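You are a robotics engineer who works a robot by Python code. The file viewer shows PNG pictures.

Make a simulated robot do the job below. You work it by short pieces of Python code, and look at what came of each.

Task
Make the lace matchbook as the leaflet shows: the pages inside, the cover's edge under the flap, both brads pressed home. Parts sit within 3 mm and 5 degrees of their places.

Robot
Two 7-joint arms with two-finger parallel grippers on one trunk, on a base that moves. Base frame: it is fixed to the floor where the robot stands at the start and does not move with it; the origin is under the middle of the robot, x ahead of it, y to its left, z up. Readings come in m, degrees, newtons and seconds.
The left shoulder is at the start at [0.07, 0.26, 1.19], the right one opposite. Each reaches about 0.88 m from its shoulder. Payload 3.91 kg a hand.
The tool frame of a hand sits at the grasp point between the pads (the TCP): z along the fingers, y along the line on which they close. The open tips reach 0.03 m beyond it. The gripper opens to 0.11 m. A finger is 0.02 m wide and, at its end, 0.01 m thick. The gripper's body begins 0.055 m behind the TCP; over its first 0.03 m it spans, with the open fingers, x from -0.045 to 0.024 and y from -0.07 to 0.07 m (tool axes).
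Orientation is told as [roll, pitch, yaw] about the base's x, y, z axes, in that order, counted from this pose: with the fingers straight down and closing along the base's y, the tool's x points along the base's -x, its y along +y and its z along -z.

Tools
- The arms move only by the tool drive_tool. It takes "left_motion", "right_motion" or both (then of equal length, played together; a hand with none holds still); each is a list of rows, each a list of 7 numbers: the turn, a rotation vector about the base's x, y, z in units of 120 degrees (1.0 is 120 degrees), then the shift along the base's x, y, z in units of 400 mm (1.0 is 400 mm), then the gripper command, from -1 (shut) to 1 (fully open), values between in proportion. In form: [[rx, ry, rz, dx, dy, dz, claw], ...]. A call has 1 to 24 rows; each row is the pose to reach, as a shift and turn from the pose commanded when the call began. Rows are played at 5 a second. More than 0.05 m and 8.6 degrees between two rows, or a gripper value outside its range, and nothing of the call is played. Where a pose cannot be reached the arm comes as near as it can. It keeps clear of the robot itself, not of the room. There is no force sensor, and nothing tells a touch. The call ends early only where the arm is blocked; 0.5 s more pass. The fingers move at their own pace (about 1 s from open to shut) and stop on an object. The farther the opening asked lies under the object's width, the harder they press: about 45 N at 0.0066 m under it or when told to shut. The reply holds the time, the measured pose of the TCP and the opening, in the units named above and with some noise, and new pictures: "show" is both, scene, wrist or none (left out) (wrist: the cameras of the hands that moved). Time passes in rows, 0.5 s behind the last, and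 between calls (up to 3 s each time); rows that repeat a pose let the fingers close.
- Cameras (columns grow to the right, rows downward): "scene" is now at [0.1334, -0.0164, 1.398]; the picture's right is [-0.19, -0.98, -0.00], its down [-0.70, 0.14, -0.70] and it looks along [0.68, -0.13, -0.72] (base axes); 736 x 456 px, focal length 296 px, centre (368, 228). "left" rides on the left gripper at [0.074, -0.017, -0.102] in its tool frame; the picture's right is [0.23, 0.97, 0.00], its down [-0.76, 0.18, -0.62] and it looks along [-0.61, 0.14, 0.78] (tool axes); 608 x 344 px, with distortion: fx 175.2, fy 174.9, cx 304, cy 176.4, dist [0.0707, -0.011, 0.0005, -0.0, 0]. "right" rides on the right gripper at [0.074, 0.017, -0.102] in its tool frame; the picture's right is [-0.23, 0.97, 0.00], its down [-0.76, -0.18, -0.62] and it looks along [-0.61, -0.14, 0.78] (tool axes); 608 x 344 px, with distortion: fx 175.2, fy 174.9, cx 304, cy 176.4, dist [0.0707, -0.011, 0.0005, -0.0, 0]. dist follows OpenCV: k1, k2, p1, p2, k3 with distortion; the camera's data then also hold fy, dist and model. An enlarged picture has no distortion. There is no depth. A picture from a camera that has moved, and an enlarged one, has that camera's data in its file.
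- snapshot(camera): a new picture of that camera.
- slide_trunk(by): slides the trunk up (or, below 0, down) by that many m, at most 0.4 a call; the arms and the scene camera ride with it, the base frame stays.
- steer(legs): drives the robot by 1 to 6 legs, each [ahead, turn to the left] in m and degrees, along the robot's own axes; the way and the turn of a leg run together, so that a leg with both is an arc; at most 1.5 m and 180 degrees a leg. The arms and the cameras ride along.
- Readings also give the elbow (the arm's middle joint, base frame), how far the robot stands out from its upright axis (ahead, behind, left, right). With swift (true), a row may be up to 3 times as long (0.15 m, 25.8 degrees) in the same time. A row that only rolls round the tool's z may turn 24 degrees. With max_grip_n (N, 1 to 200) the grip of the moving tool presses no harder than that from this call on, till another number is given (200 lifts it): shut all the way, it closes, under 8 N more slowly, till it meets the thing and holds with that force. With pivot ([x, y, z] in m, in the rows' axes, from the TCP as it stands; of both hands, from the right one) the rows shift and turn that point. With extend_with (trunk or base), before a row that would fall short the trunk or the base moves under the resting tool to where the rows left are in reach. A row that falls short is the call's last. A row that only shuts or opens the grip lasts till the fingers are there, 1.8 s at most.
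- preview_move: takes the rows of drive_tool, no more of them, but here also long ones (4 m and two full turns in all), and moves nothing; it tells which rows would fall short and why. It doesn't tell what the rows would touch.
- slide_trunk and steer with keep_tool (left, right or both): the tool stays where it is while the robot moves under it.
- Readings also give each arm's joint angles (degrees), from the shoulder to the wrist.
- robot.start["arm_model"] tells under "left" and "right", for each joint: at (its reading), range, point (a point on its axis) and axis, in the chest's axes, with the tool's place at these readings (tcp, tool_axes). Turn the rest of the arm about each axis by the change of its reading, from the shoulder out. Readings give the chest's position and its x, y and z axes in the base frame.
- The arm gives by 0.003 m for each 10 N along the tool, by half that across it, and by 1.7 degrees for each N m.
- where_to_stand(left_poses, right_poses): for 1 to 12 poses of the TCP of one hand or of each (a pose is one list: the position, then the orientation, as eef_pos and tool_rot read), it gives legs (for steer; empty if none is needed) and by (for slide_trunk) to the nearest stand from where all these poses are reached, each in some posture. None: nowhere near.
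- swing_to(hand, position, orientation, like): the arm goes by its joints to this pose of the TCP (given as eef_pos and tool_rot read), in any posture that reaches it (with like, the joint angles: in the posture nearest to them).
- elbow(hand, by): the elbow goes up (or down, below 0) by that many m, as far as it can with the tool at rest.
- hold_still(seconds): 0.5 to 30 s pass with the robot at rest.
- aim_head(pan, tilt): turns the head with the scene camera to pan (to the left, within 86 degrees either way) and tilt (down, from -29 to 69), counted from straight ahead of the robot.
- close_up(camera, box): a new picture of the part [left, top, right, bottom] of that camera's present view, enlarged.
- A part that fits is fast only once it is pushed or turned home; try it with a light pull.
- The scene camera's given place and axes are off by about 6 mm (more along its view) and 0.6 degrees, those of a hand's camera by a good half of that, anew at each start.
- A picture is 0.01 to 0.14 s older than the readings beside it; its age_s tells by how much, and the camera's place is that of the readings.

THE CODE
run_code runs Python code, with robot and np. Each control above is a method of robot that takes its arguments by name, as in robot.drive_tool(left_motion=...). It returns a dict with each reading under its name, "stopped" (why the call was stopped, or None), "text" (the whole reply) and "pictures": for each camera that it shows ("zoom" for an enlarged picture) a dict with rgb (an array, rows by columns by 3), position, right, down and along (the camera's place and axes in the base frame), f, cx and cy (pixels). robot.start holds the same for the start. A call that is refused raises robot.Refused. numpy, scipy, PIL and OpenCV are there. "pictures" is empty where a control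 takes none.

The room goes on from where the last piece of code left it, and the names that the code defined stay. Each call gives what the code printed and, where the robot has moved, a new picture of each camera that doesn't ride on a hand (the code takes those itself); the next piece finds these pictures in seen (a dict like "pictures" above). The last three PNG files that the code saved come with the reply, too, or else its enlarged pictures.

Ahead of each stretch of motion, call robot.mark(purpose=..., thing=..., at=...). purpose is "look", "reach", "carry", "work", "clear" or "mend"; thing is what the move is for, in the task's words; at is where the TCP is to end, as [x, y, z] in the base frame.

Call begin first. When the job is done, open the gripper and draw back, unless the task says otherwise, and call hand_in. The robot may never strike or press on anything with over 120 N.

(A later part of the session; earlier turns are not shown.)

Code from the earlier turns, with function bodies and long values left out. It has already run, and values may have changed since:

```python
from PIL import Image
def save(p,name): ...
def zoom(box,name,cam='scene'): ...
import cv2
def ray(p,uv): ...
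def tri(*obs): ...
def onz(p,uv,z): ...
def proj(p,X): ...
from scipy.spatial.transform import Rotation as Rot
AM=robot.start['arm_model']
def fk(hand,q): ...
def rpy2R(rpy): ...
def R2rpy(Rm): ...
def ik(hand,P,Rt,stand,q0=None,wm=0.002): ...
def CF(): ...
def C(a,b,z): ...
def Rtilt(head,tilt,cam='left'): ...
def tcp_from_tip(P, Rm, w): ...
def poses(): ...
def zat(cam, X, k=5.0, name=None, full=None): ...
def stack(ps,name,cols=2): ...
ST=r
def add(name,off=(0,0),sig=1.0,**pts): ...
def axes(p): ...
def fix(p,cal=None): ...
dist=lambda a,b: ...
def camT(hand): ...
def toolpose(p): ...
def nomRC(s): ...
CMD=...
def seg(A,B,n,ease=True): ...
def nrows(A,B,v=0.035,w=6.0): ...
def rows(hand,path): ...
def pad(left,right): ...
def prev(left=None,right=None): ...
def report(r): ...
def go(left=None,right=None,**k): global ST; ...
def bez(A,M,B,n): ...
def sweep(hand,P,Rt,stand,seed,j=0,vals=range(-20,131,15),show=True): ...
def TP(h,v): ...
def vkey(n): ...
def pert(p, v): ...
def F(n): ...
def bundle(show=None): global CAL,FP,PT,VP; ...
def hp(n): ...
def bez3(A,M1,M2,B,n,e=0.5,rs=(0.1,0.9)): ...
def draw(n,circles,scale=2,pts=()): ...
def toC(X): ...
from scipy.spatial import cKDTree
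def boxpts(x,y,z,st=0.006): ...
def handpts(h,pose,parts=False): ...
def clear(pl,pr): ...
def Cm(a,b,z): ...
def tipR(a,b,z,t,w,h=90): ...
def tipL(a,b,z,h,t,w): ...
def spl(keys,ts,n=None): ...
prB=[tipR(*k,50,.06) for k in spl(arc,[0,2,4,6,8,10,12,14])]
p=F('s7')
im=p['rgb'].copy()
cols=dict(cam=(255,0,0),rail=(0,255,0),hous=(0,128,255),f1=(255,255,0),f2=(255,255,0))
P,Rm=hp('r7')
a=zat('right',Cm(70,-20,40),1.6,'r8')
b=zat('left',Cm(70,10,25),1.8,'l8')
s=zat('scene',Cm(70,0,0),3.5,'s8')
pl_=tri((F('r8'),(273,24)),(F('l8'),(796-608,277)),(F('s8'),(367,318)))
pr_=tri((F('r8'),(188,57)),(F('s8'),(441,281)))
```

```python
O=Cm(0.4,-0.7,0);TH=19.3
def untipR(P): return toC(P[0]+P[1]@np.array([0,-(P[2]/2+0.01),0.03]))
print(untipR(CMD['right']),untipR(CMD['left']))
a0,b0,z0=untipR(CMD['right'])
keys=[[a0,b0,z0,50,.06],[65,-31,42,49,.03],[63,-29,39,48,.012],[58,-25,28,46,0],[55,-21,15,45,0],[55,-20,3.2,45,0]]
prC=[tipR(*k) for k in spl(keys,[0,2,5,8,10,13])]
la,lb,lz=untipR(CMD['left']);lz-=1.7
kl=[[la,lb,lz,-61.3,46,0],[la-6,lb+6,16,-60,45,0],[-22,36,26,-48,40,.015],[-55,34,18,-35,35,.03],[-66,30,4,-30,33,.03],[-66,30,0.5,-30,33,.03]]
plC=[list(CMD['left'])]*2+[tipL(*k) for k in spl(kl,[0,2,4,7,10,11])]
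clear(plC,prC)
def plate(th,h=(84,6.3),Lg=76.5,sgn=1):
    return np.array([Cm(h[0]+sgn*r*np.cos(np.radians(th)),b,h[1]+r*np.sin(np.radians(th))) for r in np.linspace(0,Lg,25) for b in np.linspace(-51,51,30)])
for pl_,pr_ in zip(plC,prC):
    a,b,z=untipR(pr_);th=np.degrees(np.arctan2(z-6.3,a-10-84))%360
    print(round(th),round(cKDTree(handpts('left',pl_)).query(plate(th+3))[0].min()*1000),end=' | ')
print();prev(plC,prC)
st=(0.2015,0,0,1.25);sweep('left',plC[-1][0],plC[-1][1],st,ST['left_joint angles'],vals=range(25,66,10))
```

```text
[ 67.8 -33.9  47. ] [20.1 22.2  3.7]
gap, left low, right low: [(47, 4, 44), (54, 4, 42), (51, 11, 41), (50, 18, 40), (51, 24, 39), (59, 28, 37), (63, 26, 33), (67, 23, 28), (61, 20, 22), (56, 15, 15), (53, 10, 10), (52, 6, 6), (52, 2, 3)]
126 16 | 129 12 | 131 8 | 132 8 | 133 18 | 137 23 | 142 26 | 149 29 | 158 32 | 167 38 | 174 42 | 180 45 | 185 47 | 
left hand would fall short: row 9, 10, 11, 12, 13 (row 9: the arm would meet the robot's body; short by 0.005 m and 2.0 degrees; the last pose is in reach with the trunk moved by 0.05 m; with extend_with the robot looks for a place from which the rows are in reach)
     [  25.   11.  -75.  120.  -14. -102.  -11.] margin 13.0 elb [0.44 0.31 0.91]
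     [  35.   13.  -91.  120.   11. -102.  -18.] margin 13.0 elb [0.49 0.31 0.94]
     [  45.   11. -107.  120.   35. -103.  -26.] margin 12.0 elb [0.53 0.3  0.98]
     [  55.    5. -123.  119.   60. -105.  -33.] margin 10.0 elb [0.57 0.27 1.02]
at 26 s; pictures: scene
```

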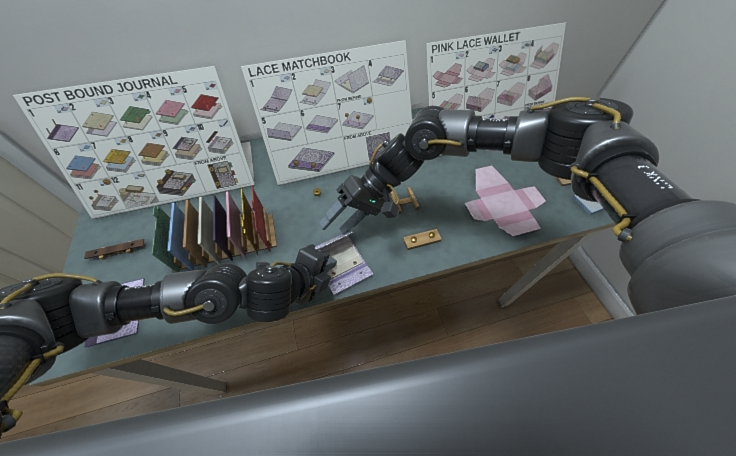

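```python
def mkC(h,t,a=-66,b=30):
    kl=[[la,lb,lz,-61.3,46,0],[la-6,lb+6,16,-60,45,0],[-22,38,26,(h-60)/2,(t+45)/2,.015],[a+11,b+4,18,h-3,t+2,.03],[a,b,4,h,t,.03],[a,b,0.5,h,t,.03]]
    return [list(CMD['left'])]*2+[tipL(*k) for k in spl(kl,[0,2,4,7,10,11])]
for h,t,a,b in ((-45,33,-66,32),(-40,28,-66,32),(-50,35,-66,32),(-55,35,-66,32),(-45,30,-64,36)):
    print(h,t,end=' ');prev(mkC(h,t,a,b),prC)
```

```text
-45 33 every row is in reach
-40 28 every row is in reach
-50 35 every row is in reach
-55 35 every row is in reach
-45 30 every row is in reach
at 26 s; pictures: scene
```

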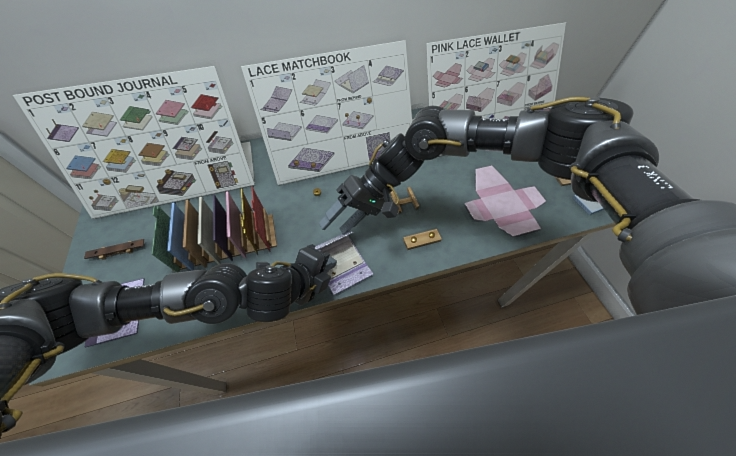

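```python
plC=mkC(-45,33,-66,32);clear(plC,prC)
robot.mark(purpose='work',thing='cover',at=prC[-1][0].tolist())
r=go(plC,prC)
a=zat('right',Cm(40,-10,5),1.6,'r9');b=zat('left',Cm(-10,20,5),1.6,'l9');c=zat('left',Cm(-50,33,6),5,'l9b');d=zat('right',Cm(-40,20,5),3,'r9b')
stack([a,b,c,d],'a.png');s=zat('scene',Cm(20,0,0),5,'s9');save(s,'b.png')
```

```text
gap, left low, right low: [(47, 4, 44), (54, 4, 42), (51, 11, 41), (50, 18, 40), (52, 24, 39), (59, 28, 37), (64, 26, 33), (68, 23, 28), (70, 20, 22), (66, 15, 15), (63, 10, 10), (62, 6, 6), (62, 2, 3)]
left [ 0.5588 -0.0072  0.8404] err mm [-0.1  1.2 -0.3] deg [-0. -0. -0.] open 0.0295 [  5.7   3.2 -42.5 122.4 -52.1 -94.7 -20.7] elb [0.33 0.26 0.88]
right [ 0.6909 -0.0291  0.8304] err mm [ 0.1 -0.3 -0.8] deg [ 0.2 -0.  -0.2] open 0.0 [  70.    22.2 -101.2   81.1  -40.2   20.3  129.9] elb [ 0.61 -0.38  1.12]
t 30.9 chest [0.2017, 0.0002, 1.2495] stopped None
at 31 s; pictures: scene, a.png, b.png
```

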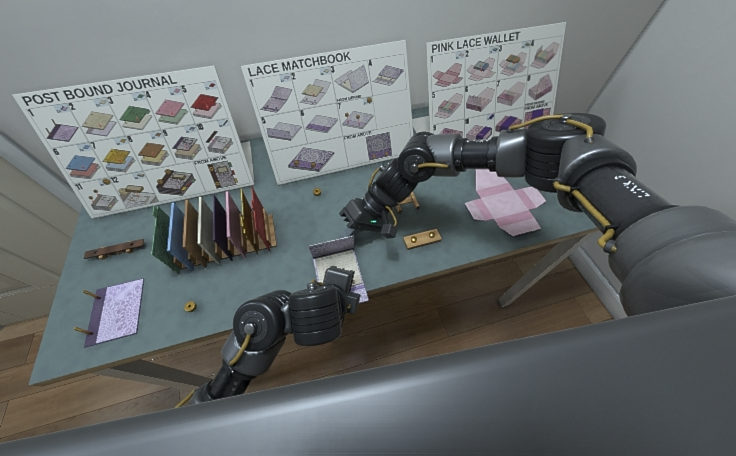

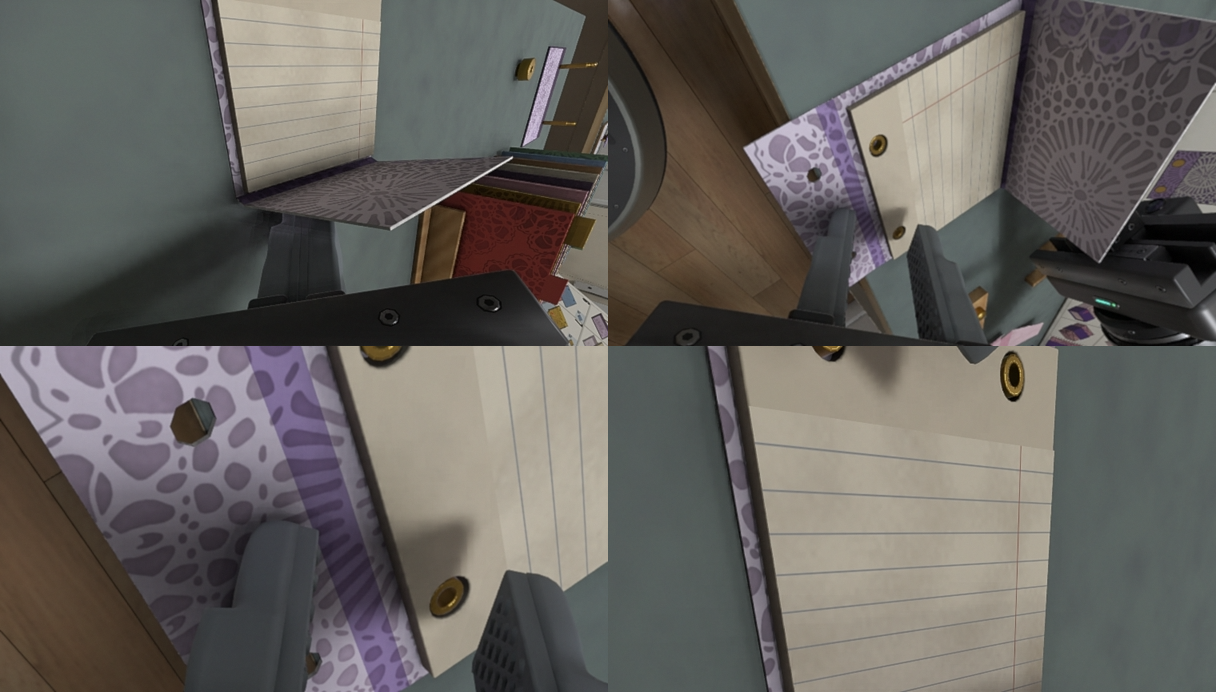

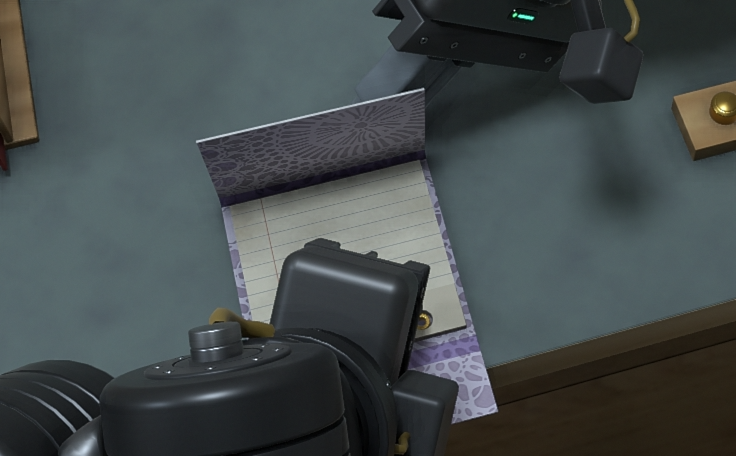

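```python
pl_=tri((F('l9'),(878-608,145)),(F('r9b'),(1013-608,376-346)));pr_=tri((F('l9'),(899-608,233)),(F('l9b'),(449,596-346)),(F('s9'),(424,320)))
print('posts',pl_,pr_,toC(pl_[0]),toC(pr_[0]))
for n,o in dict(covR=((F('r9'),(391,229)),(F('l9'),(1099-608,262)),(F('s9'),(424,89))),covL=((F('r9'),(513,158)),(F('s9'),(197,142))),spR=((F('r9'),(237,200)),(F('s9'),(426,160))),spL=((F('r9'),(376,161)),(F('s9'),(222,207)))).items():
    X,e=tri(*o);print(n,X,toC(X),e)
print('flapR',toC(onz(F('s9'),(497,411),0.8)),'flapL',toC(onz(F('l9'),(744-608,147),0.8)))
print('table edge',onz(F('s9'),(490,370),0.799),onz(F('s9'),(735,297),0.799),onz(F('l9'),(789-608,118),0.799),onz(F('l9'),(728-608,2),0.799))
for h,n in (('left','l9'),('right','r9')):
    P,Rm=hp(n);print(h,toC(P+Rm@[0,-(CMD[h][2]/2+0.01),0.03]))
a=zat('left',Cm(-65,20,0),2.6,'l9c');b=zat('right',Cm(45,-20,20),2.5,'r9c');L=robot.snapshot(camera='left')['pictures']['left'];R=robot.snapshot(camera='right')['pictures']['right']
stack([a,b,L,R],'a.png')
```

```text
posts (array([0.5843, 0.0271, 0.806 ]), [0.3, 0.3]) (array([ 0.5903, -0.0311,  0.8035]), [0.3, 0.3, 0.5]) [-27.1  53.8   6.3] [-40.6  -3.1   3.8]
covR [ 0.6657 -0.0455  0.881 ] [ 25.8 -41.6  81.3] [1.2, 1.1, 0.6]
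covL [0.6569 0.0552 0.8818] [50.8 56.3 82.1] [0.8, 0.8]
spR [ 0.6754 -0.0447  0.8011] [ 35.2 -44.1   1.4] [1.5, 1.5]
spL [0.6669 0.056  0.8047] [60.4 53.8  5. ] [2.6, 2.6]
flapR [-94.1 -11.5   0.3] flapL [-68.1  87.3   0.3]
table edge [ 0.5624 -0.0571  0.799 ] [ 0.577  -0.1762  0.799 ] [0.5534 0.0476 0.799 ] [0.5488 0.0801 0.799 ]
left [-64.4  33.5   0.6]
right [ 56.2 -19.1   3.2]
at 31 s; pictures: a.png
```

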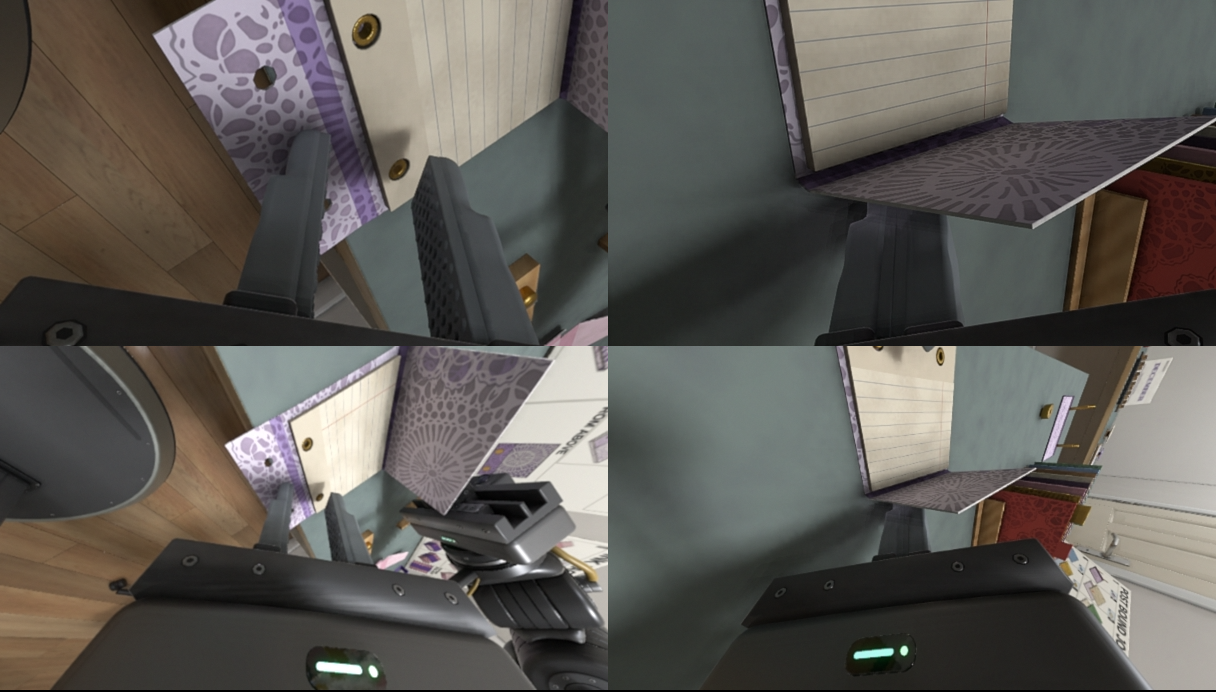

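```python
pL=onz(F('l9c'),(366.5,30),0.804);pR=onz(F('l9c'),(400,169),0.804);print(pL,pR,np.linalg.norm(pL-pR))
print(onz(F('r9b'),(1013-608,30),0.804),onz(F('s9'),(425,320),0.804))
print('pages far corners',onz(F('r9c'),(814-608,168),0.8042),onz(F('r9c'),(1010-608,113),0.8042),onz(F('l9'),(1025-608,10),0.8042),'near',onz(F('l9c'),(390,210),0.8042),onz(F('l9'),(851-608,110),0.8042))
O=np.r_[((pL+pR)/2)[:2],0.7997];d=pL-pR;TH=np.degrees(np.arctan2(-d[0],d[1]));print(O,TH)
print('R',untipR(CMD['right']),'L',untipR(CMD['left']))
print('cov',toC([0.6657,-0.0455,0.881]),toC([0.6569,0.0552,0.8818]),'edge',toC([0.5624,-0.0571,0.799]),toC([0.5534,0.0476,0.799]))
```

```text
[0.5853 0.0259 0.804 ] [ 0.5907 -0.0308  0.804 ] 0.05690106807614865
[0.5836 0.0296 0.804 ] [ 0.5895 -0.0316  0.804 ]
pages far corners [ 0.6725 -0.0398  0.8042] [0.6654 0.0579 0.8042] [0.6641 0.0522 0.8042] near [ 0.5839 -0.0489  0.8042] [0.5758 0.0437 0.8042]
[ 0.588  -0.0024  0.7997] 5.476693554528588
R [ 96.4 -22.3   3.2] L [-33.5  -0.7   2.2]
cov [ 73.2 -50.3  81.3] [74.1 50.8 82.1] edge [-30.7 -52.   -0.7] [-29.7  53.1  -0.7]
at 31 s; pictures: none, as the robot has not moved
```

```python
hR=90+19.3-TH;hL=-45+19.3-TH
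a0,b0,z0=untipR(CMD['right']);la,lb,lz=untipR(CMD['left']);lz-=1.7
prD=[tipR(*k,45,0,hR) for k in spl([[a0,b0,z0],[a0+3,b0,18],[a0+1,-16,40],[a0-1,-14,48]],[0,3,7,10])]
plD=[tipL(*k) for k in spl([[la,lb,lz,hL,33,.03],[la,lb,12,hL-3,33,.025],[-20,2,19,-58,37,.008],[-9,4,11,-78,40,0]],[0,2,6,10])]
clear(plD,prD);prev(plD,prD)
robot.mark(purpose='mend',thing='cover',at=prD[-1][0].tolist())
r=go(plD,prD)
a=zat('right',Cm(50,0,20),1.6,'r10');b=zat('left',Cm(20,10,5),1.6,'l10');c=zat('left',Cm(-10,10,6),3,'l10b');d=zat('right',Cm(-10,0,5),3,'r10b')
stack([a,b,c,d],'a.png');s=zat('scene',Cm(20,0,0),5,'s10');save(s,'b.png')
```

```text
gap, left low, right low: [(65, 9, 8), (68, 14, 13), (73, 16, 18), (80, 19, 24), (85, 20, 30), (85, 21, 36), (83, 20, 40), (81, 19, 43), (79, 16, 46), (76, 13, 48)]
left hand would fall short: row 7, 8, 9, 10 (row 7: the arm would meet the robot's body; short by 0.003 m and 5.0 degrees; another posture of the arm reaches the last pose; with extend_with the robot looks for a place from which the rows are in reach)
left [0.5639 0.0025 0.8514] err mm [-11.3  -9.3   9.6] deg [ 2.8  1.2 20. ] open 0.0055 [  -6.7   -6.8  -41.   126.1   47.9  -89.  -153.2] elb [0.25 0.19 0.87]
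right [ 0.6911 -0.021   0.8678] err mm [ 2.1 -0.4 -8.2] deg [ 0.  -0.1 -0.1] open 0.0 [ 72.8  23.1 -98.7  85.7 -42.8  19.2 133.7] elb [ 0.61 -0.38  1.14]
t 34.9 chest [0.202, 0.0006, 1.2496] stopped None
at 35 s; pictures: scene, a.png, b.png
```

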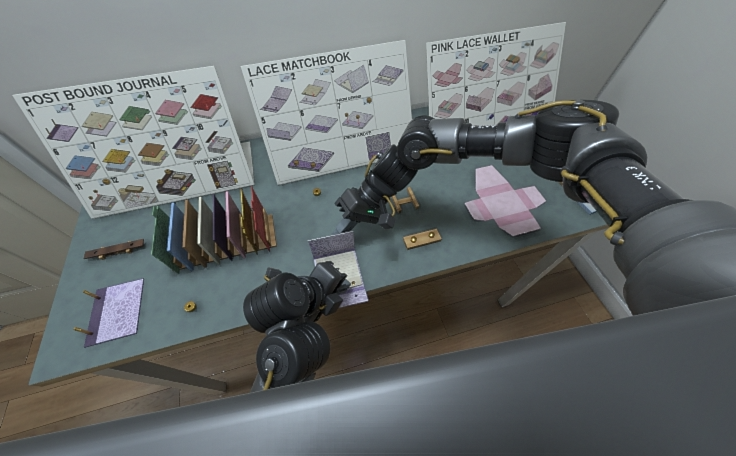

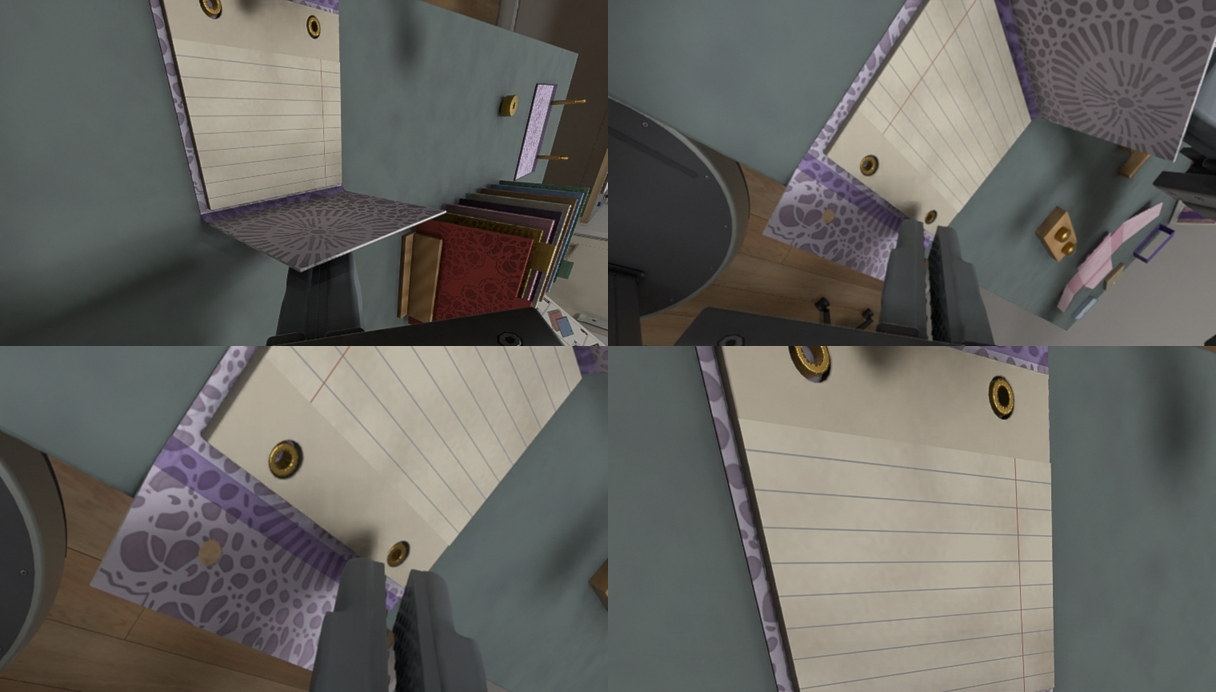

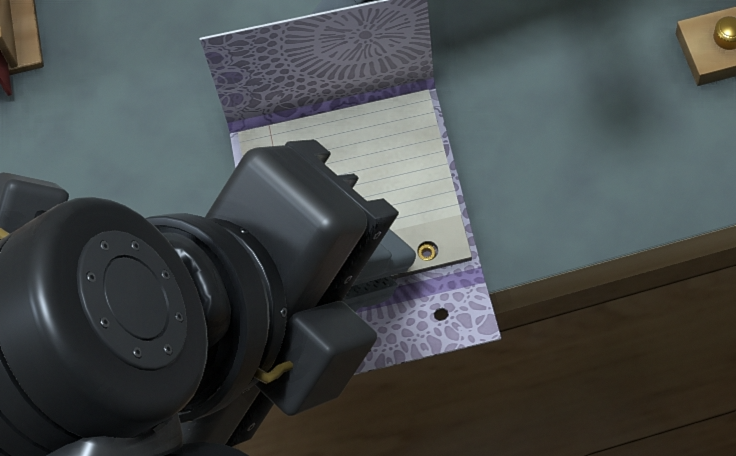

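```python
print(r['text'])
CMD['right']=list(prD[6]);CMD['left']=list(plD[6]);report(r)
Pl,Rl=hp('l10');print(Pl,R2rpy(Rl),toC(Pl+Rl@[0,-0.013,0.03]))
st=(0.202,0,0,1.2496)
sweep('left',Pl,Rl,st,r['left_joint angles'],j=2,vals=range(-41,-140,-8))
print('hold');sweep('left',plD[-1][0],plD[-1][1],st,[48,30,-95,118,-8,-58,-16],vals=range(20,90,10))
```

```text
time: 34.9
left_eef_pos: [0.5639, 0.0025, 0.8514]
left_tool_rot: [37.0, 0.2, -142.5]
left_opening: 0.0055
left_joint angles: [-6.7, -6.8, -41.0, 126.1, 47.9, -89.0, -153.2]
left_elbow: [0.2501, 0.1947, 0.8742]
left hand out of reach, approached as far as the arm can: row 7 (row 7: the arm would meet the robot's body; short by 0.004 m and 5.0 degrees)
right_eef_pos: [0.6911, -0.021, 0.8678]
right_tool_rot: [45.0, -0.1, 19.2]
right_opening: 0.0
right_joint angles: [72.8, 23.1, -98.7, 85.7, -42.8, 19.2, 133.7]
right_elbow: [0.6124, -0.3817, 1.1383]
left joints allow a turn about the tool's z of: [10.0, -330.0]
right joints allow a turn about the tool's z of: [50.0, -330.0]
trunk travel left (down, up): [-0.76, 0.18]
robot x, y, heading: [0.2024, 0.0013, 0.1]
stands out: [0.594, 0.284, 0.324, 0.453]
chest position: [0.202, 0.0006, 1.2496]
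chest axes: [[1.0, -0.0017, -0.0004], [0.0017, 1.0, -0.0003], [0.0004, 0.0003, 1.0]]
head pan, tilt: [-10.0, 57.0]
left [0.5639 0.0025 0.8514] err mm [-2.5 -3.1  0. ] deg [0.8 0.3 5.4] open 0.0055 [  -6.7   -6.8  -41.   126.1   47.9  -89.  -153.2] elb [0.25 0.19 0.87]
right [ 0.6911 -0.021   0.8678] err mm [-0.1  1.4 -0.2] deg [ 0.  -0.1 -0.1] open 0.0 [ 72.8  23.1 -98.7  85.7 -42.8  19.2 133.7] elb [ 0.61 -0.38  1.14]
t 34.9 chest [0.202, 0.0006, 1.2496] stopped None
[0.5637 0.0037 0.8516] [  36.9643    0.1239 -142.5496] [-19.5   2.   20.1]
     [  -6.   -7.  -41.  126.   50.  -89. -155.] margin 16.0 elb [0.25 0.19 0.88]
     [  -1.   -3.  -49.  125.   65.  -90. -159.] margin 13.0 elb [0.29 0.22 0.87]
     [   5.    1.  -57.  125.   79.  -91. -163.] margin 5.0 elb [0.32 0.24 0.87]
hold
     [ 20.  15. -37. 118. -83. -46. -25.] margin 1.0 elb [0.42 0.34 0.91]
     [ 30.  24. -55. 119. -67. -43. -21.] margin 17.0 elb [0.47 0.39 0.95]
     [ 40.  28. -71. 120. -54. -41. -18.] margin 24.0 elb [0.5  0.41 0.99]
     [ 50.  30. -86. 120. -43. -39. -15.] margin 24.0 elb [0.54 0.42 1.03]
     [  60.   29. -100.  121.  -32.  -38.  -12.] margin 23.0 elb [0.57 0.42 1.07]
     [  70.   26. -115.  121.  -20.  -37.   -9.] margin 23.0 elb [0.6  0.4  1.12]
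     [  80.   20. -131.  121.   -6.  -36.   -5.] margin 16.0 elb [0.63 0.37 1.17]
at 35 s; pictures: none, as the robot has not moved
```

```python
def simswing(q0,q1,w=0.005):
    b=np.array([st[0],0,st[3]]);cv=plate(97);Rp=handpts('right',CMD['right'])
    for s in np.linspace(0,1,11):
        p,Rm,pts=fk('left',np.array(q0)+(np.array(q1)-q0)*s);p=p+b;H=handpts('left',[p,Rm,w])
        print(round(s,1),'tip',toC(p+Rm@[0,-0.012,0.03]),'low',round((H[:,2].min()-O[2])*1000),'cover',round(cKDTree(H).query(cv)[0].min()*1000),'right',round(cKDTree(H).query(Rp)[0].min()*1000),'elb',(pts[3]+b).round(2))
q0=np.array(r['left_joint angles'])
for a,b_,z in ((-12,10,30),(-15,25,50)):
    E=tipL(a,b_,z,-78,40,0.005);qs=sweep('left',E[0],E[1],st,[48,30,-95,118,-8,-58,-16],vals=[60]);simswing(q0,qs[0])
```

```text
[ 60.  30. -96. 124. -38. -39.  -8.] margin 20.0 elb [0.57 0.42 1.08]
0.0 tip [-19.8   1.1  21.9] low 22 cover 79 right 85 elb [0.25 0.2  0.88]
0.1 tip [ 18.1 -20.1  58.2] low 57 cover 41 right 52 elb [0.29 0.22 0.87]
0.2 tip [ 42.  -45.5  95.1] low 93 cover 29 right 28 elb [0.33 0.24 0.88]
0.3 tip [ 51.1 -72.2 126.8] low 123 cover 52 right 2 elb [0.38 0.26 0.88]
0.4 tip [ 47.2 -96.6 148.3] low 133 cover 82 right 1 elb [0.41 0.28 0.9 ]
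0.5 tip [  34.  -114.3  155.9] low 135 cover 97 right 1 elb [0.45 0.31 0.92]
0.6 tip [  16.5 -121.3  148.4] low 128 cover 97 right 1 elb [0.48 0.33 0.94]
0.7 tip [  -0.  -114.   127.3] low 113 cover 92 right 9 elb [0.51 0.35 0.97]
0.8 tip [-11.5 -90.1  97. ] low 94 cover 76 right 27 elb [0.54 0.38 1.  ]
0.9 tip [-15.5 -48.5  63. ] low 62 cover 53 right 64 elb [0.56 0.4  1.04]
1.0 tip [-11.9   9.6  32. ] low 32 cover 65 right 80 elb [0.57 0.42 1.08]
     [ 60.  32. -92. 128. -44. -39.  -4.] margin 16.0 elb [0.56 0.43 1.08]
0.0 tip [-19.8   1.1  21.9] low 22 cover 79 right 85 elb [0.25 0.2  0.88]
0.1 tip [ 20.2 -17.2  60.2] low 59 cover 38 right 49 elb [0.29 0.22 0.87]
0.2 tip [ 45.5 -40.3  99.8] low 97 cover 29 right 24 elb [0.33 0.24 0.88]
0.3 tip [ 55.2 -65.3 134.5] low 128 cover 56 right 1 elb [0.38 0.27 0.88]
0.4 tip [ 51.1 -88.4 158.7] low 142 cover 87 right 1 elb [0.41 0.29 0.9 ]
0.5 tip [  37.  -105.   168.6] low 146 cover 104 right 0 elb [0.45 0.32 0.92]
0.6 tip [  18.3 -111.   162.9] low 140 cover 104 right 1 elb [0.48 0.34 0.95]
0.7 tip [   0.4 -102.6  143.3] low 127 cover 99 right 5 elb [0.51 0.36 0.97]
0.8 tip [-12.3 -77.4 114.2] low 110 cover 88 right 23 elb [0.53 0.39 1.01]
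0.9 tip [-17.4 -34.7  81.5] low 80 cover 75 right 70 elb [0.55 0.41 1.04]
1.0 tip [-14.9  24.6  52. ] low 52 cover 77 right 88 elb [0.56 0.43 1.08]
at 35 s; pictures: none, as the robot has not moved
```

```python
sweep('left',Pl,Rl,st,q0,j=4,vals=range(48,-85,-8))
print('from above');sweep('left',Pl,Rl,st,[60,25,-110,122,-10,-65,-10],j=0,vals=range(90,-10,-8))
```

```text
[  -7.   -8.  -40.  126.   48.  -89. -155.] margin 15.0 elb [0.25 0.19 0.88]
     [  -9.  -10.  -36.  126.   40.  -89. -152.] margin 13.0 elb [0.24 0.18 0.88]
     [ -12.  -13.  -32.  126.   32.  -89. -150.] margin 10.0 elb [0.22 0.16 0.89]
     [ -14.  -15.  -28.  126.   24.  -88. -147.] margin 8.0 elb [0.21 0.15 0.89]
     [ -15.  -18.  -24.  126.   16.  -88. -144.] margin 5.0 elb [0.21 0.13 0.9 ]
     [ -17.  -21.  -20.  126.    8.  -88. -142.] margin 2.0 elb [0.2  0.12 0.91]
from above
     [  90.    0. -143.  126.  -10.  -57.   38.] margin 4.0 elb [0.65 0.24 1.22]
     [  82.    9. -130.  126.  -24.  -58.   33.] margin 17.0 elb [0.64 0.3  1.18]
     [  74.   15. -118.  126.  -34.  -58.   30.] margin 18.0 elb [0.63 0.33 1.13]
     [  66.   19. -107.  126.  -44.  -59.   27.] margin 18.0 elb [0.6  0.35 1.09]
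     [ 58.  20. -96. 126. -53. -60.  24.] margin 18.0 elb [0.58 0.36 1.05]
     [ 50.  21. -85. 126. -62. -60.  22.] margin 18.0 elb [0.55 0.37 1.02]
     [ 42.  20. -74. 125. -71. -61.  19.] margin 13.0 elb [0.52 0.36 0.98]
     [ 34.  17. -63. 125. -81. -63.  17.] margin 3.0 elb [0.49 0.35 0.95]
at 35 s; pictures: none, as the robot has not moved
```

```python
def jac(hand,q):
    p,Rm,_=fk(hand,q);J=np.zeros((6,7))
    for i in range(7):
        d=np.array(q,float);d[i]+=0.01;p2,R2,_=fk(hand,d);J[:3,i]=(p2-p)/np.radians(.01);J[3:,i]=Rot.from_matrix(R2@Rm.T).as_rotvec()/np.radians(.01)
    return p,Rm,J
def dik(hand,q,A,path,sub=3,pr=True):
    q=np.array(q,float);b=np.array([st[0],0,st[3]]);lo,hi=np.array(AM[hand]['range']).T;out=[]
    for B in path:
        for P,Rt,w in seg(A,B,sub,False):
            for it in range(2):
                p,Rm,J=jac(hand,q);e=np.r_[P-b-p,Rot.from_matrix(Rt@Rm.T).as_rotvec()]
                q=np.clip(q+np.degrees(np.linalg.pinv(J)@e),lo,hi)
        A=B;out.append(q.copy())
    return out
print(dik('left',[48.3,29.9,-95.8,118.5,-8.2,-58.7,-16.7],plC[0],plC)[-1].round(),'seen 5.7 3.2 -42.5 122.4 -52.1 -94.7 -20.7')
print(np.array(dik('left',[5.7,3.2,-42.5,122.4,-52.1,-94.7,-20.7],plC[-1],plD)).round(),'seen row 7 -6.7 -6.8 -41 126.1 47.9 -89 -153.2')
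for hb,t in ((-26,33),(-35,37),(-38,40),(-40,37),(-44,42)):
    E=tipL(-19,2,22,hb-TH,t,0.005);print(hb,t);sweep('left',E[0],E[1],st,[-6.7,-6.8,-41,126,0,-95,-90],j=2,vals=range(-40,-130,-12))
```

```text
[  79.  -12. -124.  121.  -83.  -57.  116.] seen 5.7 3.2 -42.5 122.4 -52.1 -94.7 -20.7
[[   4.    2.  -40.  123.  -51.  -95.  -25.]
 [   2.    0.  -38.  124.  -50.  -95.  -32.]
 [  -1.   -2.  -34.  125.  -49.  -93.  -41.]
 [  -7.   -7.  -25.  126.  -47.  -89.  -61.]
 [ -15.  -22.  -10.  126.  -43.  -87.  -94.]
 [ -19.  -23.   -1.  128.  -24.  -91. -135.]
 [ -17.  -23.   -8.  127.    1.  -93. -157.]
 [ -14.  -23.  -11.  125.   19.  -96. -172.]
 [ -12.  -23.  -10.  123.   26.  -99. -172.]
 [ -10.  -23.   -6.  122.   26. -102. -172.]] seen row 7 -6.7 -6.8 -41 126.1 47.9 -89 -153.2
-26 33
     [  4.   2. -40. 125. -44. -96. -33.] margin 19.0 elb [0.32 0.25 0.87]
     [ 10.   9. -52. 125. -25. -95. -37.] margin 19.0 elb [0.35 0.29 0.88]
     [ 16.  13. -64. 125.  -7. -95. -42.] margin 19.0 elb [0.39 0.32 0.89]
     [ 24.  16. -76. 125.  11. -95. -46.] margin 19.0 elb [0.43 0.34 0.91]
     [ 32.  17. -88. 125.  27. -95. -51.] margin 19.0 elb [0.47 0.34 0.93]
     [  40.   16. -100.  125.   43.  -96.  -55.] margin 19.0 elb [0.51 0.33 0.96]
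     [  48.   13. -112.  125.   60.  -97.  -58.] margin 18.0 elb [0.54 0.32 0.99]
     [  55.    8. -124.  124.   77.  -98.  -62.] margin 7.0 elb [0.57 0.29 1.02]
-35 37
     [  2.   6. -40. 127. -37. -87. -45.] margin 17.0 elb [0.31 0.28 0.87]
     [  7.  12. -52. 127. -17. -86. -52.] margin 17.0 elb [0.34 0.32 0.88]
     [ 14.  17. -64. 127.   3. -86. -59.] margin 17.0 elb [0.37 0.34 0.89]
     [ 21.  19. -76. 127.  21. -86. -65.] margin 17.0 elb [0.41 0.35 0.91]
     [ 28.  19. -88. 127.  39. -87. -71.] margin 17.0 elb [0.45 0.35 0.93]
     [  36.   18. -100.  126.   57.  -87.  -76.] margin 18.0 elb [0.48 0.35 0.95]
     [  44.   14. -112.  126.   74.  -88.  -81.] margin 10.0 elb [0.52 0.33 0.97]
-38 40
     [  4.   9. -40. 127. -47. -82. -35.] margin 17.0 elb [0.32 0.3  0.88]
     [  8.  15. -52. 128. -20. -81. -49.] margin 16.0 elb [0.34 0.33 0.88]
     [ 13.  18. -64. 128.   4. -81. -62.] margin 16.0 elb [0.36 0.35 0.89]
     [ 18.  20. -76. 128.  28. -81. -75.] margin 16.0 elb [0.39 0.36 0.9 ]
     [ 25.  19. -88. 127.  51. -82. -87.] margin 17.0 elb [0.43 0.35 0.92]
     [  32.   16. -100.  127.   74.  -82.  -98.] margin 10.0 elb [0.47 0.34 0.93]
-40 37
     [ -3.   4. -40. 127. -11. -85. -78.] margin 17.0 elb [0.27 0.27 0.87]
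     [  2.  10. -52. 127.  11. -85. -86.] margin 17.0 elb [0.31 0.3  0.87]
     [  9.  13. -64. 127.  31. -85. -94.] margin 17.0 elb [0.34 0.32 0.88]
     [  17.   15.  -76.  127.   51.  -86. -101.] margin 17.0 elb [0.39 0.33 0.89]
     [  25.   15.  -88.  126.   70.  -86. -107.] margin 14.0 elb [0.43 0.33 0.91]
-44 42
     [ 46.  23. -88. 128. -44. -71.  11.] margin 16.0 elb [0.53 0.38 1.  ]
     [  55.   22. -100.  128.  -38.  -71.   17.] margin 16.0 elb [0.57 0.37 1.04]
     [  64.   19. -112.  128.  -31.  -70.   24.] margin 16.0 elb [0.6  0.35 1.08]
     [  73.   13. -124.  128.  -23.  -70.   30.] margin 16.0 elb [0.63 0.32 1.13]
at 35 s; pictures: none, as the robot has not moved
```

```python
def manifold(hand,P,Rt,stand,q,sgn=1,n=60,step=6):
    b=np.array([stand[0],stand[1],stand[3]]);lo,hi=np.array(AM[hand]['range']).T;q=np.array(q,float);out=[];vp=None
    for i in range(n):
        for it in range(8 if i==0 else 2):
            p,Rm,J=jac(hand,q);e=np.r_[P-b-p,Rot.from_matrix(Rt@Rm.T).as_rotvec()];dq=np.degrees(np.linalg.pinv(J)@e);q=q+dq*min(1,15/np.abs(dq).max())
        if np.any(q<lo) or np.any(q>hi): break
        out.append(np.r_[q,(fk(hand,q)[2][3]+b)[2]*100]);v=np.linalg.svd(J)[2][-1]
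        if vp is None: v*=np.sign(v[0])*sgn
        elif v@vp<0: v=-v
        vp=v;q=q+v*step
    return np.array(out)
for s_ in ((0.16,0,0,1.25),(0.13,0,0,1.25),(0.10,0,0,1.25),(0.202,0,0,1.33),(0.15,0,0,1.31)):
    m=manifold('left',Pl,Rl,s_,[60,20,-100,115,-40,-60,10],-1);print(s_,'from high');print(m[::4].round())
```

```text
(0.16, 0, 0, 1.25) from high
[[ 61.  22. -96. 120. -47. -53.  17. 107.]
 [ 49.  22. -80. 120. -58. -55.  12. 102.]
 [ 38.  20. -63. 119. -70. -57.   7.  97.]
 [ 28.  14. -47. 118. -83. -60.   2.  93.]]
(0.13, 0, 0, 1.25) from high
[[ 62.  23. -96. 116. -44. -48.  13. 108.]
 [ 51.  23. -79. 115. -55. -50.   7. 103.]
 [ 40.  20. -62. 114. -66. -54.   1.  98.]
 [ 30.  14. -46. 113. -78. -58.  -4.  94.]]
(0.1, 0, 0, 1.25) from high
[[ 64.  23. -95. 111. -42. -43.  10. 109.]
 [ 53.  23. -79. 110. -53. -46.   3. 104.]
 [ 42.  20. -62. 109. -63. -50.  -3.  99.]
 [ 32.  14. -46. 108. -74. -55. -10.  95.]]
(0.202, 0, 0, 1.33) from high
[[  52.   23. -108.  114.  -16.  -56.   -9.  110.]
 [  40.   26.  -92.  114.  -22.  -57.  -19.  106.]
 [  27.   25.  -75.  114.  -29.  -59.  -29.  102.]
 [  16.   21.  -59.  114.  -34.  -61.  -40.   99.]
 [   5.   15.  -43.  113.  -39.  -63.  -53.   96.]
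 [  -4.    6.  -29.  113.  -43.  -66.  -67.   95.]
 [ -11.   -5.  -17.  113.  -43.  -69.  -83.   95.]
 [ -15.  -15.   -8.  113.  -40.  -72. -101.   97.]]
(0.15, 0, 0, 1.31) from high
[[  57.   23. -103.  111.  -26.  -49.   -1.  111.]
 [  45.   25.  -86.  110.  -35.  -51.  -10.  106.]
 [  33.   23.  -69.  110.  -42.  -54.  -19.  102.]
 [  22.   19.  -53.  109.  -50.  -57.  -29.   98.]
 [  13.   11.  -37.  109.  -56.  -62.  -40.   95.]
 [   5.    2.  -23.  108.  -61.  -66.  -53.   94.]
 [  -1.   -8.  -10.  108.  -63.  -71.  -69.   94.]
 [  -5.  -18.   -1.  109.  -58.  -76.  -87.   95.]]
at 35 s; pictures: none, as the robot has not moved
```

```python
def fixedj(hand,q,A,path,j=2,sub=2):
    q=np.array(q,float);b=np.array([st[0],0,st[3]]);out=[]
    for B in path:
        for P,Rt,w in seg(A,B,sub,False):
            for it in range(3):
                p,Rm,J=jac(hand,q);J[:,j]=0;e=np.r_[P-b-p,Rot.from_matrix(Rt@Rm.T).as_rotvec()];dq=np.degrees(np.linalg.pinv(J)@e);q=q+dq*min(1,20/np.abs(dq).max())
        A=B;out.append(q.copy())
    return np.array(out)
A=[Pl,Rl,0.005]
keys=[[-19.5,2,18.4,-52.5-TH,37],[-17,2,22,-38-TH,39],[-14,3,24,-38-TH,47],[-12,4,24,-46-TH,51]]
pth=[tipL(*k,0.0) for k in spl(keys,[0,3,5,7])]
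Q=fixedj('left',q0,A,pth);print(Q.round())
for i in (3,4,5,6):
    print(i);print(manifold('left',pth[i][0],pth[i][1],st,Q[i],1)[::4].round())
prev(pth,None)
```

```text
[[  -8.   -2.  -41.  127.   25.  -84. -122.]
 [  -3.    6.  -41.  127.  -11.  -83.  -76.]
 [   2.    9.  -41.  127.  -33.  -82.  -50.]
 [  18.    2.  -41.  125. -127.  -81.   47.]
 [  12.   -6.  -41.  124. -163.  -89.   78.]
 [  10.   -7.  -41.  124. -179.  -93.   90.]
 [   7.   -8.  -41.  124. -201.  -97.  106.]]
3
[]
4
[]
5
[]
6
[]
left hand would fall short: row 7 (row 7: joint 3 at its end (1 is at the shoulder); short by 0.004 m and 7.0 degrees; another posture of the arm reaches the last pose; with extend_with the robot looks for a place from which the rows are in reach)
at 35 s; pictures: scene
```

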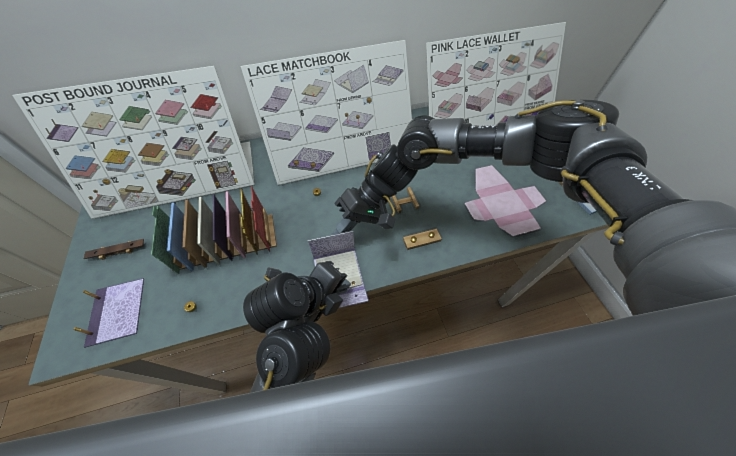

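```python
E1=tipL(-20,10,35,-36-TH,38,0.005);q1=fixedj('left',[2,9,-41,127,-33,-82,-50],E1,[E1,E1])[-1];print(q1.round())
E2=tipL(-10,8,22,-78,40,0.005);q2=sweep('left',E2[0],E2[1],st,[48,30,-95,118,-8,-58,-16],vals=[62])[0]
simswing(q0,q1);print();simswing(q1,q2)
```

```text
[ -0.   7. -41. 130. -23. -87. -59.]
     [  62.   29. -100.  123.  -33.  -38.   -9.] margin 21.0 elb [0.57 0.42 1.08]
0.0 tip [-19.8   1.1  21.9] low 22 cover 79 right 85 elb [0.25 0.2  0.88]
0.1 tip [-14.5   1.5  26.8] low 26 cover 75 right 81 elb [0.26 0.2  0.87]
0.2 tip [-10.7   1.4  31.2] low 31 cover 70 right 76 elb [0.26 0.21 0.87]
0.3 tip [-8.1  1.2 35.1] low 35 cover 67 right 73 elb [0.26 0.22 0.87]
0.4 tip [-6.8  0.9 38.3] low 38 cover 65 right 71 elb [0.27 0.23 0.87]
0.5 tip [-6.7  0.9 40.6] low 40 cover 64 right 71 elb [0.27 0.24 0.87]
0.6 tip [-7.7  1.1 41.9] low 42 cover 65 right 72 elb [0.28 0.25 0.87]
0.7 tip [-9.7  2.  42.3] low 42 cover 66 right 74 elb [0.28 0.26 0.87]
0.8 tip [-12.4   3.6  41.6] low 41 cover 69 right 76 elb [0.29 0.27 0.87]
0.9 tip [-15.8   6.1  39.8] low 39 cover 72 right 79 elb [0.29 0.28 0.87]
1.0 tip [-19.7   9.7  37. ] low 37 cover 76 right 83 elb [0.3  0.29 0.87]

0.0 tip [-19.7   9.7  37. ] low 37 cover 76 right 83 elb [0.3  0.29 0.87]
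0.1 tip [-10.5 -20.5  57.3] low 57 cover 66 right 71 elb [0.33 0.3  0.88]
0.2 tip [ -8.1 -45.7  72.9] low 72 cover 66 right 65 elb [0.37 0.31 0.89]
0.3 tip [-10.6 -64.8  82.5] low 82 cover 75 right 50 elb [0.41 0.33 0.9 ]
0.4 tip [-15.7 -77.1  85.9] low 85 cover 84 right 42 elb [0.44 0.34 0.92]
0.5 tip [-21.4 -81.9  83.2] low 82 cover 77 right 44 elb [0.47 0.35 0.94]
0.6 tip [-25.7 -78.9  75.4] low 74 cover 69 right 52 elb [0.5  0.36 0.96]
0.7 tip [-27.2 -68.1  63.9] low 63 cover 59 right 55 elb [0.52 0.38 0.99]
0.8 tip [-25.2 -49.8  50.3] low 49 cover 51 right 62 elb [0.54 0.39 1.02]
0.9 tip [-19.3 -24.3  36.4] low 36 cover 51 right 77 elb [0.56 0.4  1.05]
1.0 tip [-9.9  7.6 24. ] low 24 cover 58 right 78 elb [0.57 0.42 1.08]
at 35 s; pictures: none, as the robot has not moved
```

```python
robot.mark(purpose='mend',thing='pages',at=E2[0].tolist())
r=robot.swing_to(hand='left',position=E1[0].tolist(),orientation=R2rpy(E1[1]).tolist(),like=q1.round(1).tolist());CMD['left']=list(E1);report(r)
qa=np.array(r['left_joint angles'])
if np.abs(qa-q1).max()<12:
    r=robot.swing_to(hand='left',position=E2[0].tolist(),orientation=R2rpy(E2[1]).tolist(),like=q2.round(1).tolist());CMD['left']=list(E2);report(r)
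ST=r
a=zat('right',Cm(50,0,20),1.6,'r11');b=zat('left',Cm(20,10,5),1.6,'l11');c=zat('left',Cm(-10,10,6),3,'l11b');d=zat('right',Cm(-10,0,5),3,'r11b')
stack([a,b,c,d],'a.png');s=zat('scene',Cm(20,0,0),5,'s11');save(s,'b.png')
```

```text
left [0.5608 0.0102 0.8668] err mm [ 0.6 -0.5 -0.9] deg [ 0.2 -0.2 -0. ] open 0.0055 [  0.8   8.1 -41.8 130.  -23.8 -87.1 -57.6] elb [0.3  0.29 0.87]
right [ 0.6924 -0.0212  0.8676] err mm [ 1.2  1.2 -0.4] deg [ 0.2 -0.  -0.2] open 0.0 [ 72.8  23.  -98.7  85.6 -42.8  19.2 133.7] elb [ 0.61 -0.38  1.14]
t 37.4 chest [0.2014, -0.0005, 1.2505] stopped None
left [0.5747 0.0137 0.8539] err mm [ 0.3 -0.1 -0.5] deg [-0.3  0.1  0.2] open 0.0055 [ 60.3  29.6 -98.3 122.6 -34.7 -38.2  -9.6] elb [0.57 0.42 1.08]
right [ 0.6925 -0.0211  0.8675] err mm [ 1.3  1.3 -0.5] deg [ 0.1 -0.1 -0.1] open 0.0 [ 72.8  23.  -98.7  85.6 -42.8  19.2 133.6] elb [ 0.61 -0.38  1.14]
t 40.0 chest [0.2016, -0.0003, 1.251] stopped None
at 40 s; pictures: scene, a.png, b.png
```

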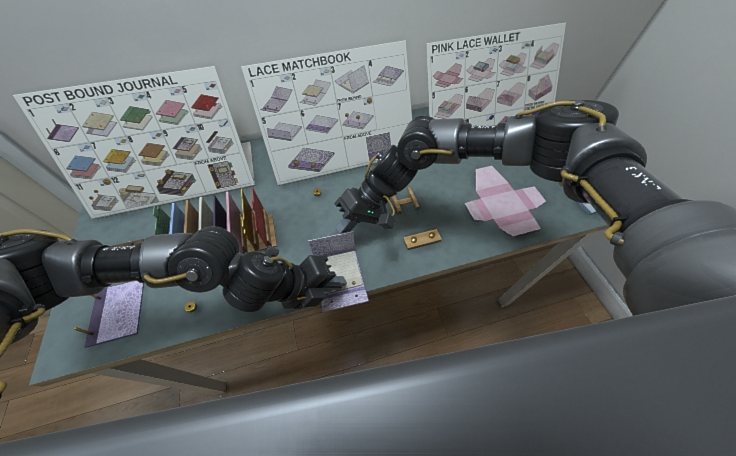

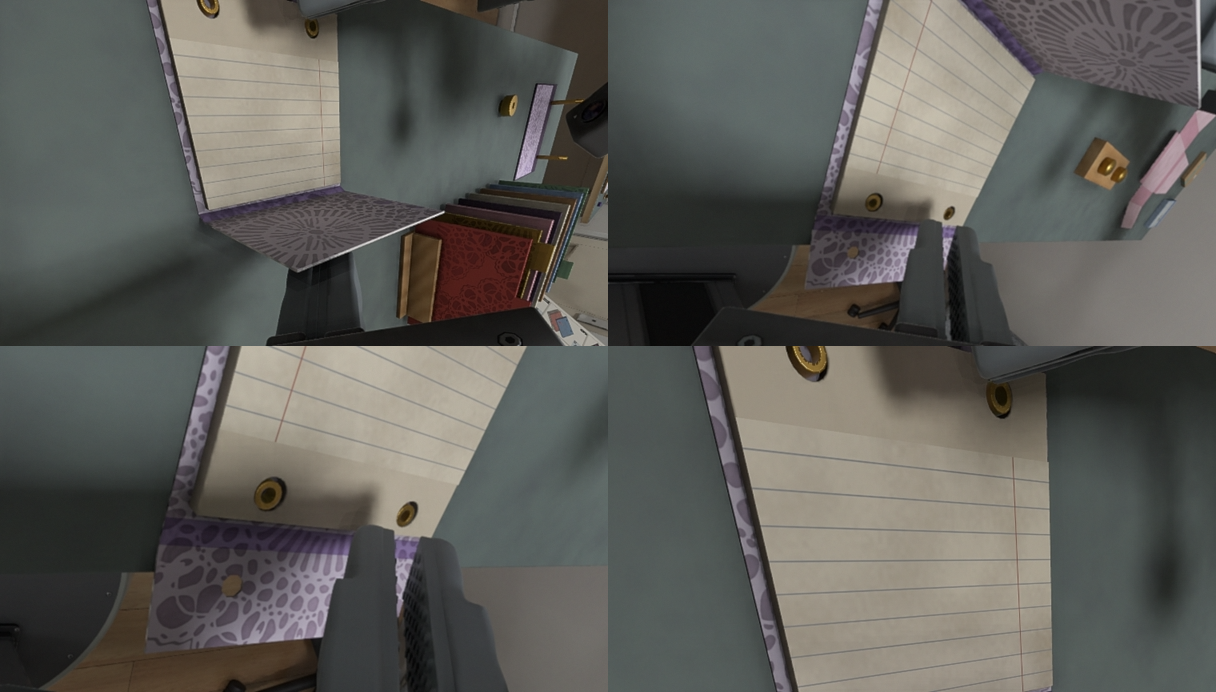

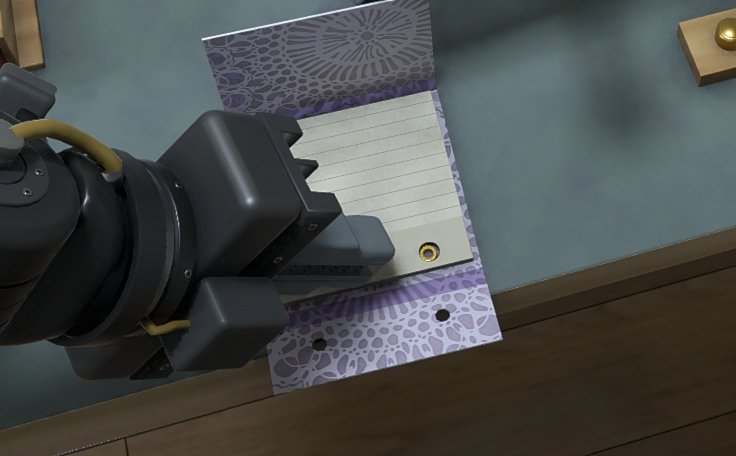

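```python
add('l11b',(0,346),postLB=(269.5,494),postRB=(407,513.5),holeLB=(232,586),flapLB=(146,654),pgNLB=(201,515))
add('l10b',(0,346),postLB=(285.5,459),postRB=(398.5,554),holeLB=(210,552),flapLB=(90,584),pgNLB=(207,441),pgFRB=(582,378))
add('r11b',(608,346),postLB=(1000,398.5));add('r10b',(608,346),postLB=(1002,397))
add('r11',pgFRB=(208.5,209),covRB=(298,271),covLB=(444,211));add('r10',pgFRB=(211,209),covRB=(301,271),covLB=(446,211))
add('l11',(608,0),pgFRB=(1035,76),covRB=(1199,106));add('l10',(608,0),covRB=(1175,160))
add('s11',postRB=(429,252),holeLB=(320,345),flapLB=(274,394),pgFRB=(431,91),covLB=(203,40));add('s10',postRB=(427,251),pgFRB=(429,90),covLB=(201,39))
bundle(show=['postLB','postRB','holeLB','flapLB','pgNLB','pgFRB','covRB','covLB','postL','postR','ros1'])
O=np.r_[((PT['postLB']+PT['postRB'])/2)[:2],0.7997];d=PT['postLB']-PT['postRB'];TH=np.degrees(np.arctan2(-d[0],d[1]));print(O,TH,np.linalg.norm(d))
for n in ['postLB','postRB','holeLB','flapLB','pgNLB','pgFRB','covRB','covLB']:print(n,toC(PT[n]))
for h,n in (('left','l11'),('right','r11')):
    P,Rm=hp(n);print(h,toC(P+Rm@[0,-(CMD[h][2]/2+0.01),0.03]),untipR(CMD[h]))
print('edge',toC(onz(F('s11'),(496,292),0.799)),toC(onz(F('l11b'),(158,573-346),0.799)))
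```

```text
rms 0.6243509779859684 [('s2pg', 'hNL', array([0.6, 3.6])), ('r4pg', 'p4NR', array([ 0.5, -2.5])), ('l4pg', 'p4FR', array([-0.3,  2.4])), ('l11b', 'pgNLB', array([-2.9, -0.3])), ('l11', 'pgFRB', array([-0. ,  2.6]))] fing [ 0.7  0.4  0.5 -1.6 -0.6 -0.2 -0.6  1.3 -0.6 -1.1 -1.7  0.1  0.9  0.1
  0.3 -0.1  0.7 -1.5]
scene [ 2.5  1.9 -2.8] [0.03 0.15 0.14] sd [1.8 1.7 1.3]
left [-4.5 -1.1 -0.2] [ 0.07 -0.25  0.07] sd [0.3 0.5 0.7]
right [ 2.5 -2.1 -4.3] [-0.21  0.33 -0.31] sd [0.3 0.5 0.7]
FP [0.0098 0.0007 0.0288] [0.0001 0.0002 0.0007] view pert rms [0.0003 0.0004 0.0003 0.0005 0.0007 0.0005]
covLB [0.6705 0.0553 0.8828] [0.5 0.6 0.7]
covRB [ 0.6776 -0.0456  0.8821] [0.5 0.6 0.6]
flapLB [0.5332 0.0471 0.808 ] [0.5 0.6 0.8]
holeLB [0.5529 0.0252 0.8036] [0.5 0.6 0.8]
pgFRB [ 0.6694 -0.0429  0.806 ] [0.5 0.5 0.7]
pgNLB [0.5738 0.0444 0.8062] [0.5 0.8 1.2]
postL [0.6183 0.0126 0.8045] [0.4 0.4 0.7]
postLB [0.5826 0.0266 0.806 ] [0.4 0.5 0.6]
postR [ 0.6355 -0.0407  0.8049] [0.4 0.4 0.7]
postRB [ 0.5866 -0.0292  0.8062] [0.4 0.6 0.7]
ros1 [ 0.6385 -0.0134  0.8004] [0.4 0.4 0.7]
[ 0.5846 -0.0013  0.7997] 4.019783775689796 0.05591191531508701
postLB [ 0.  28.   6.3]
postRB [ -0.  -28.    6.5]
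holeLB [-29.8  28.7   3.9]
flapLB [-47.9  51.9   8.3]
pgNLB [-7.6 46.4  6.5]
pgFRB [ 81.7 -47.5   6.3]
covRB [ 89.6 -50.6  82.4]
covLB [89.7 50.5 83.1]
left [-6.8  7.5 23.1] [-6.9  6.4 23.7]
right [101.3 -12.8  41.6] [101.1 -14.9  40. ]
edge [-23.6 -53.7  -0.7] [-28.5  48.8  -0.7]
at 40 s; pictures: none, as the robot has not moved
```

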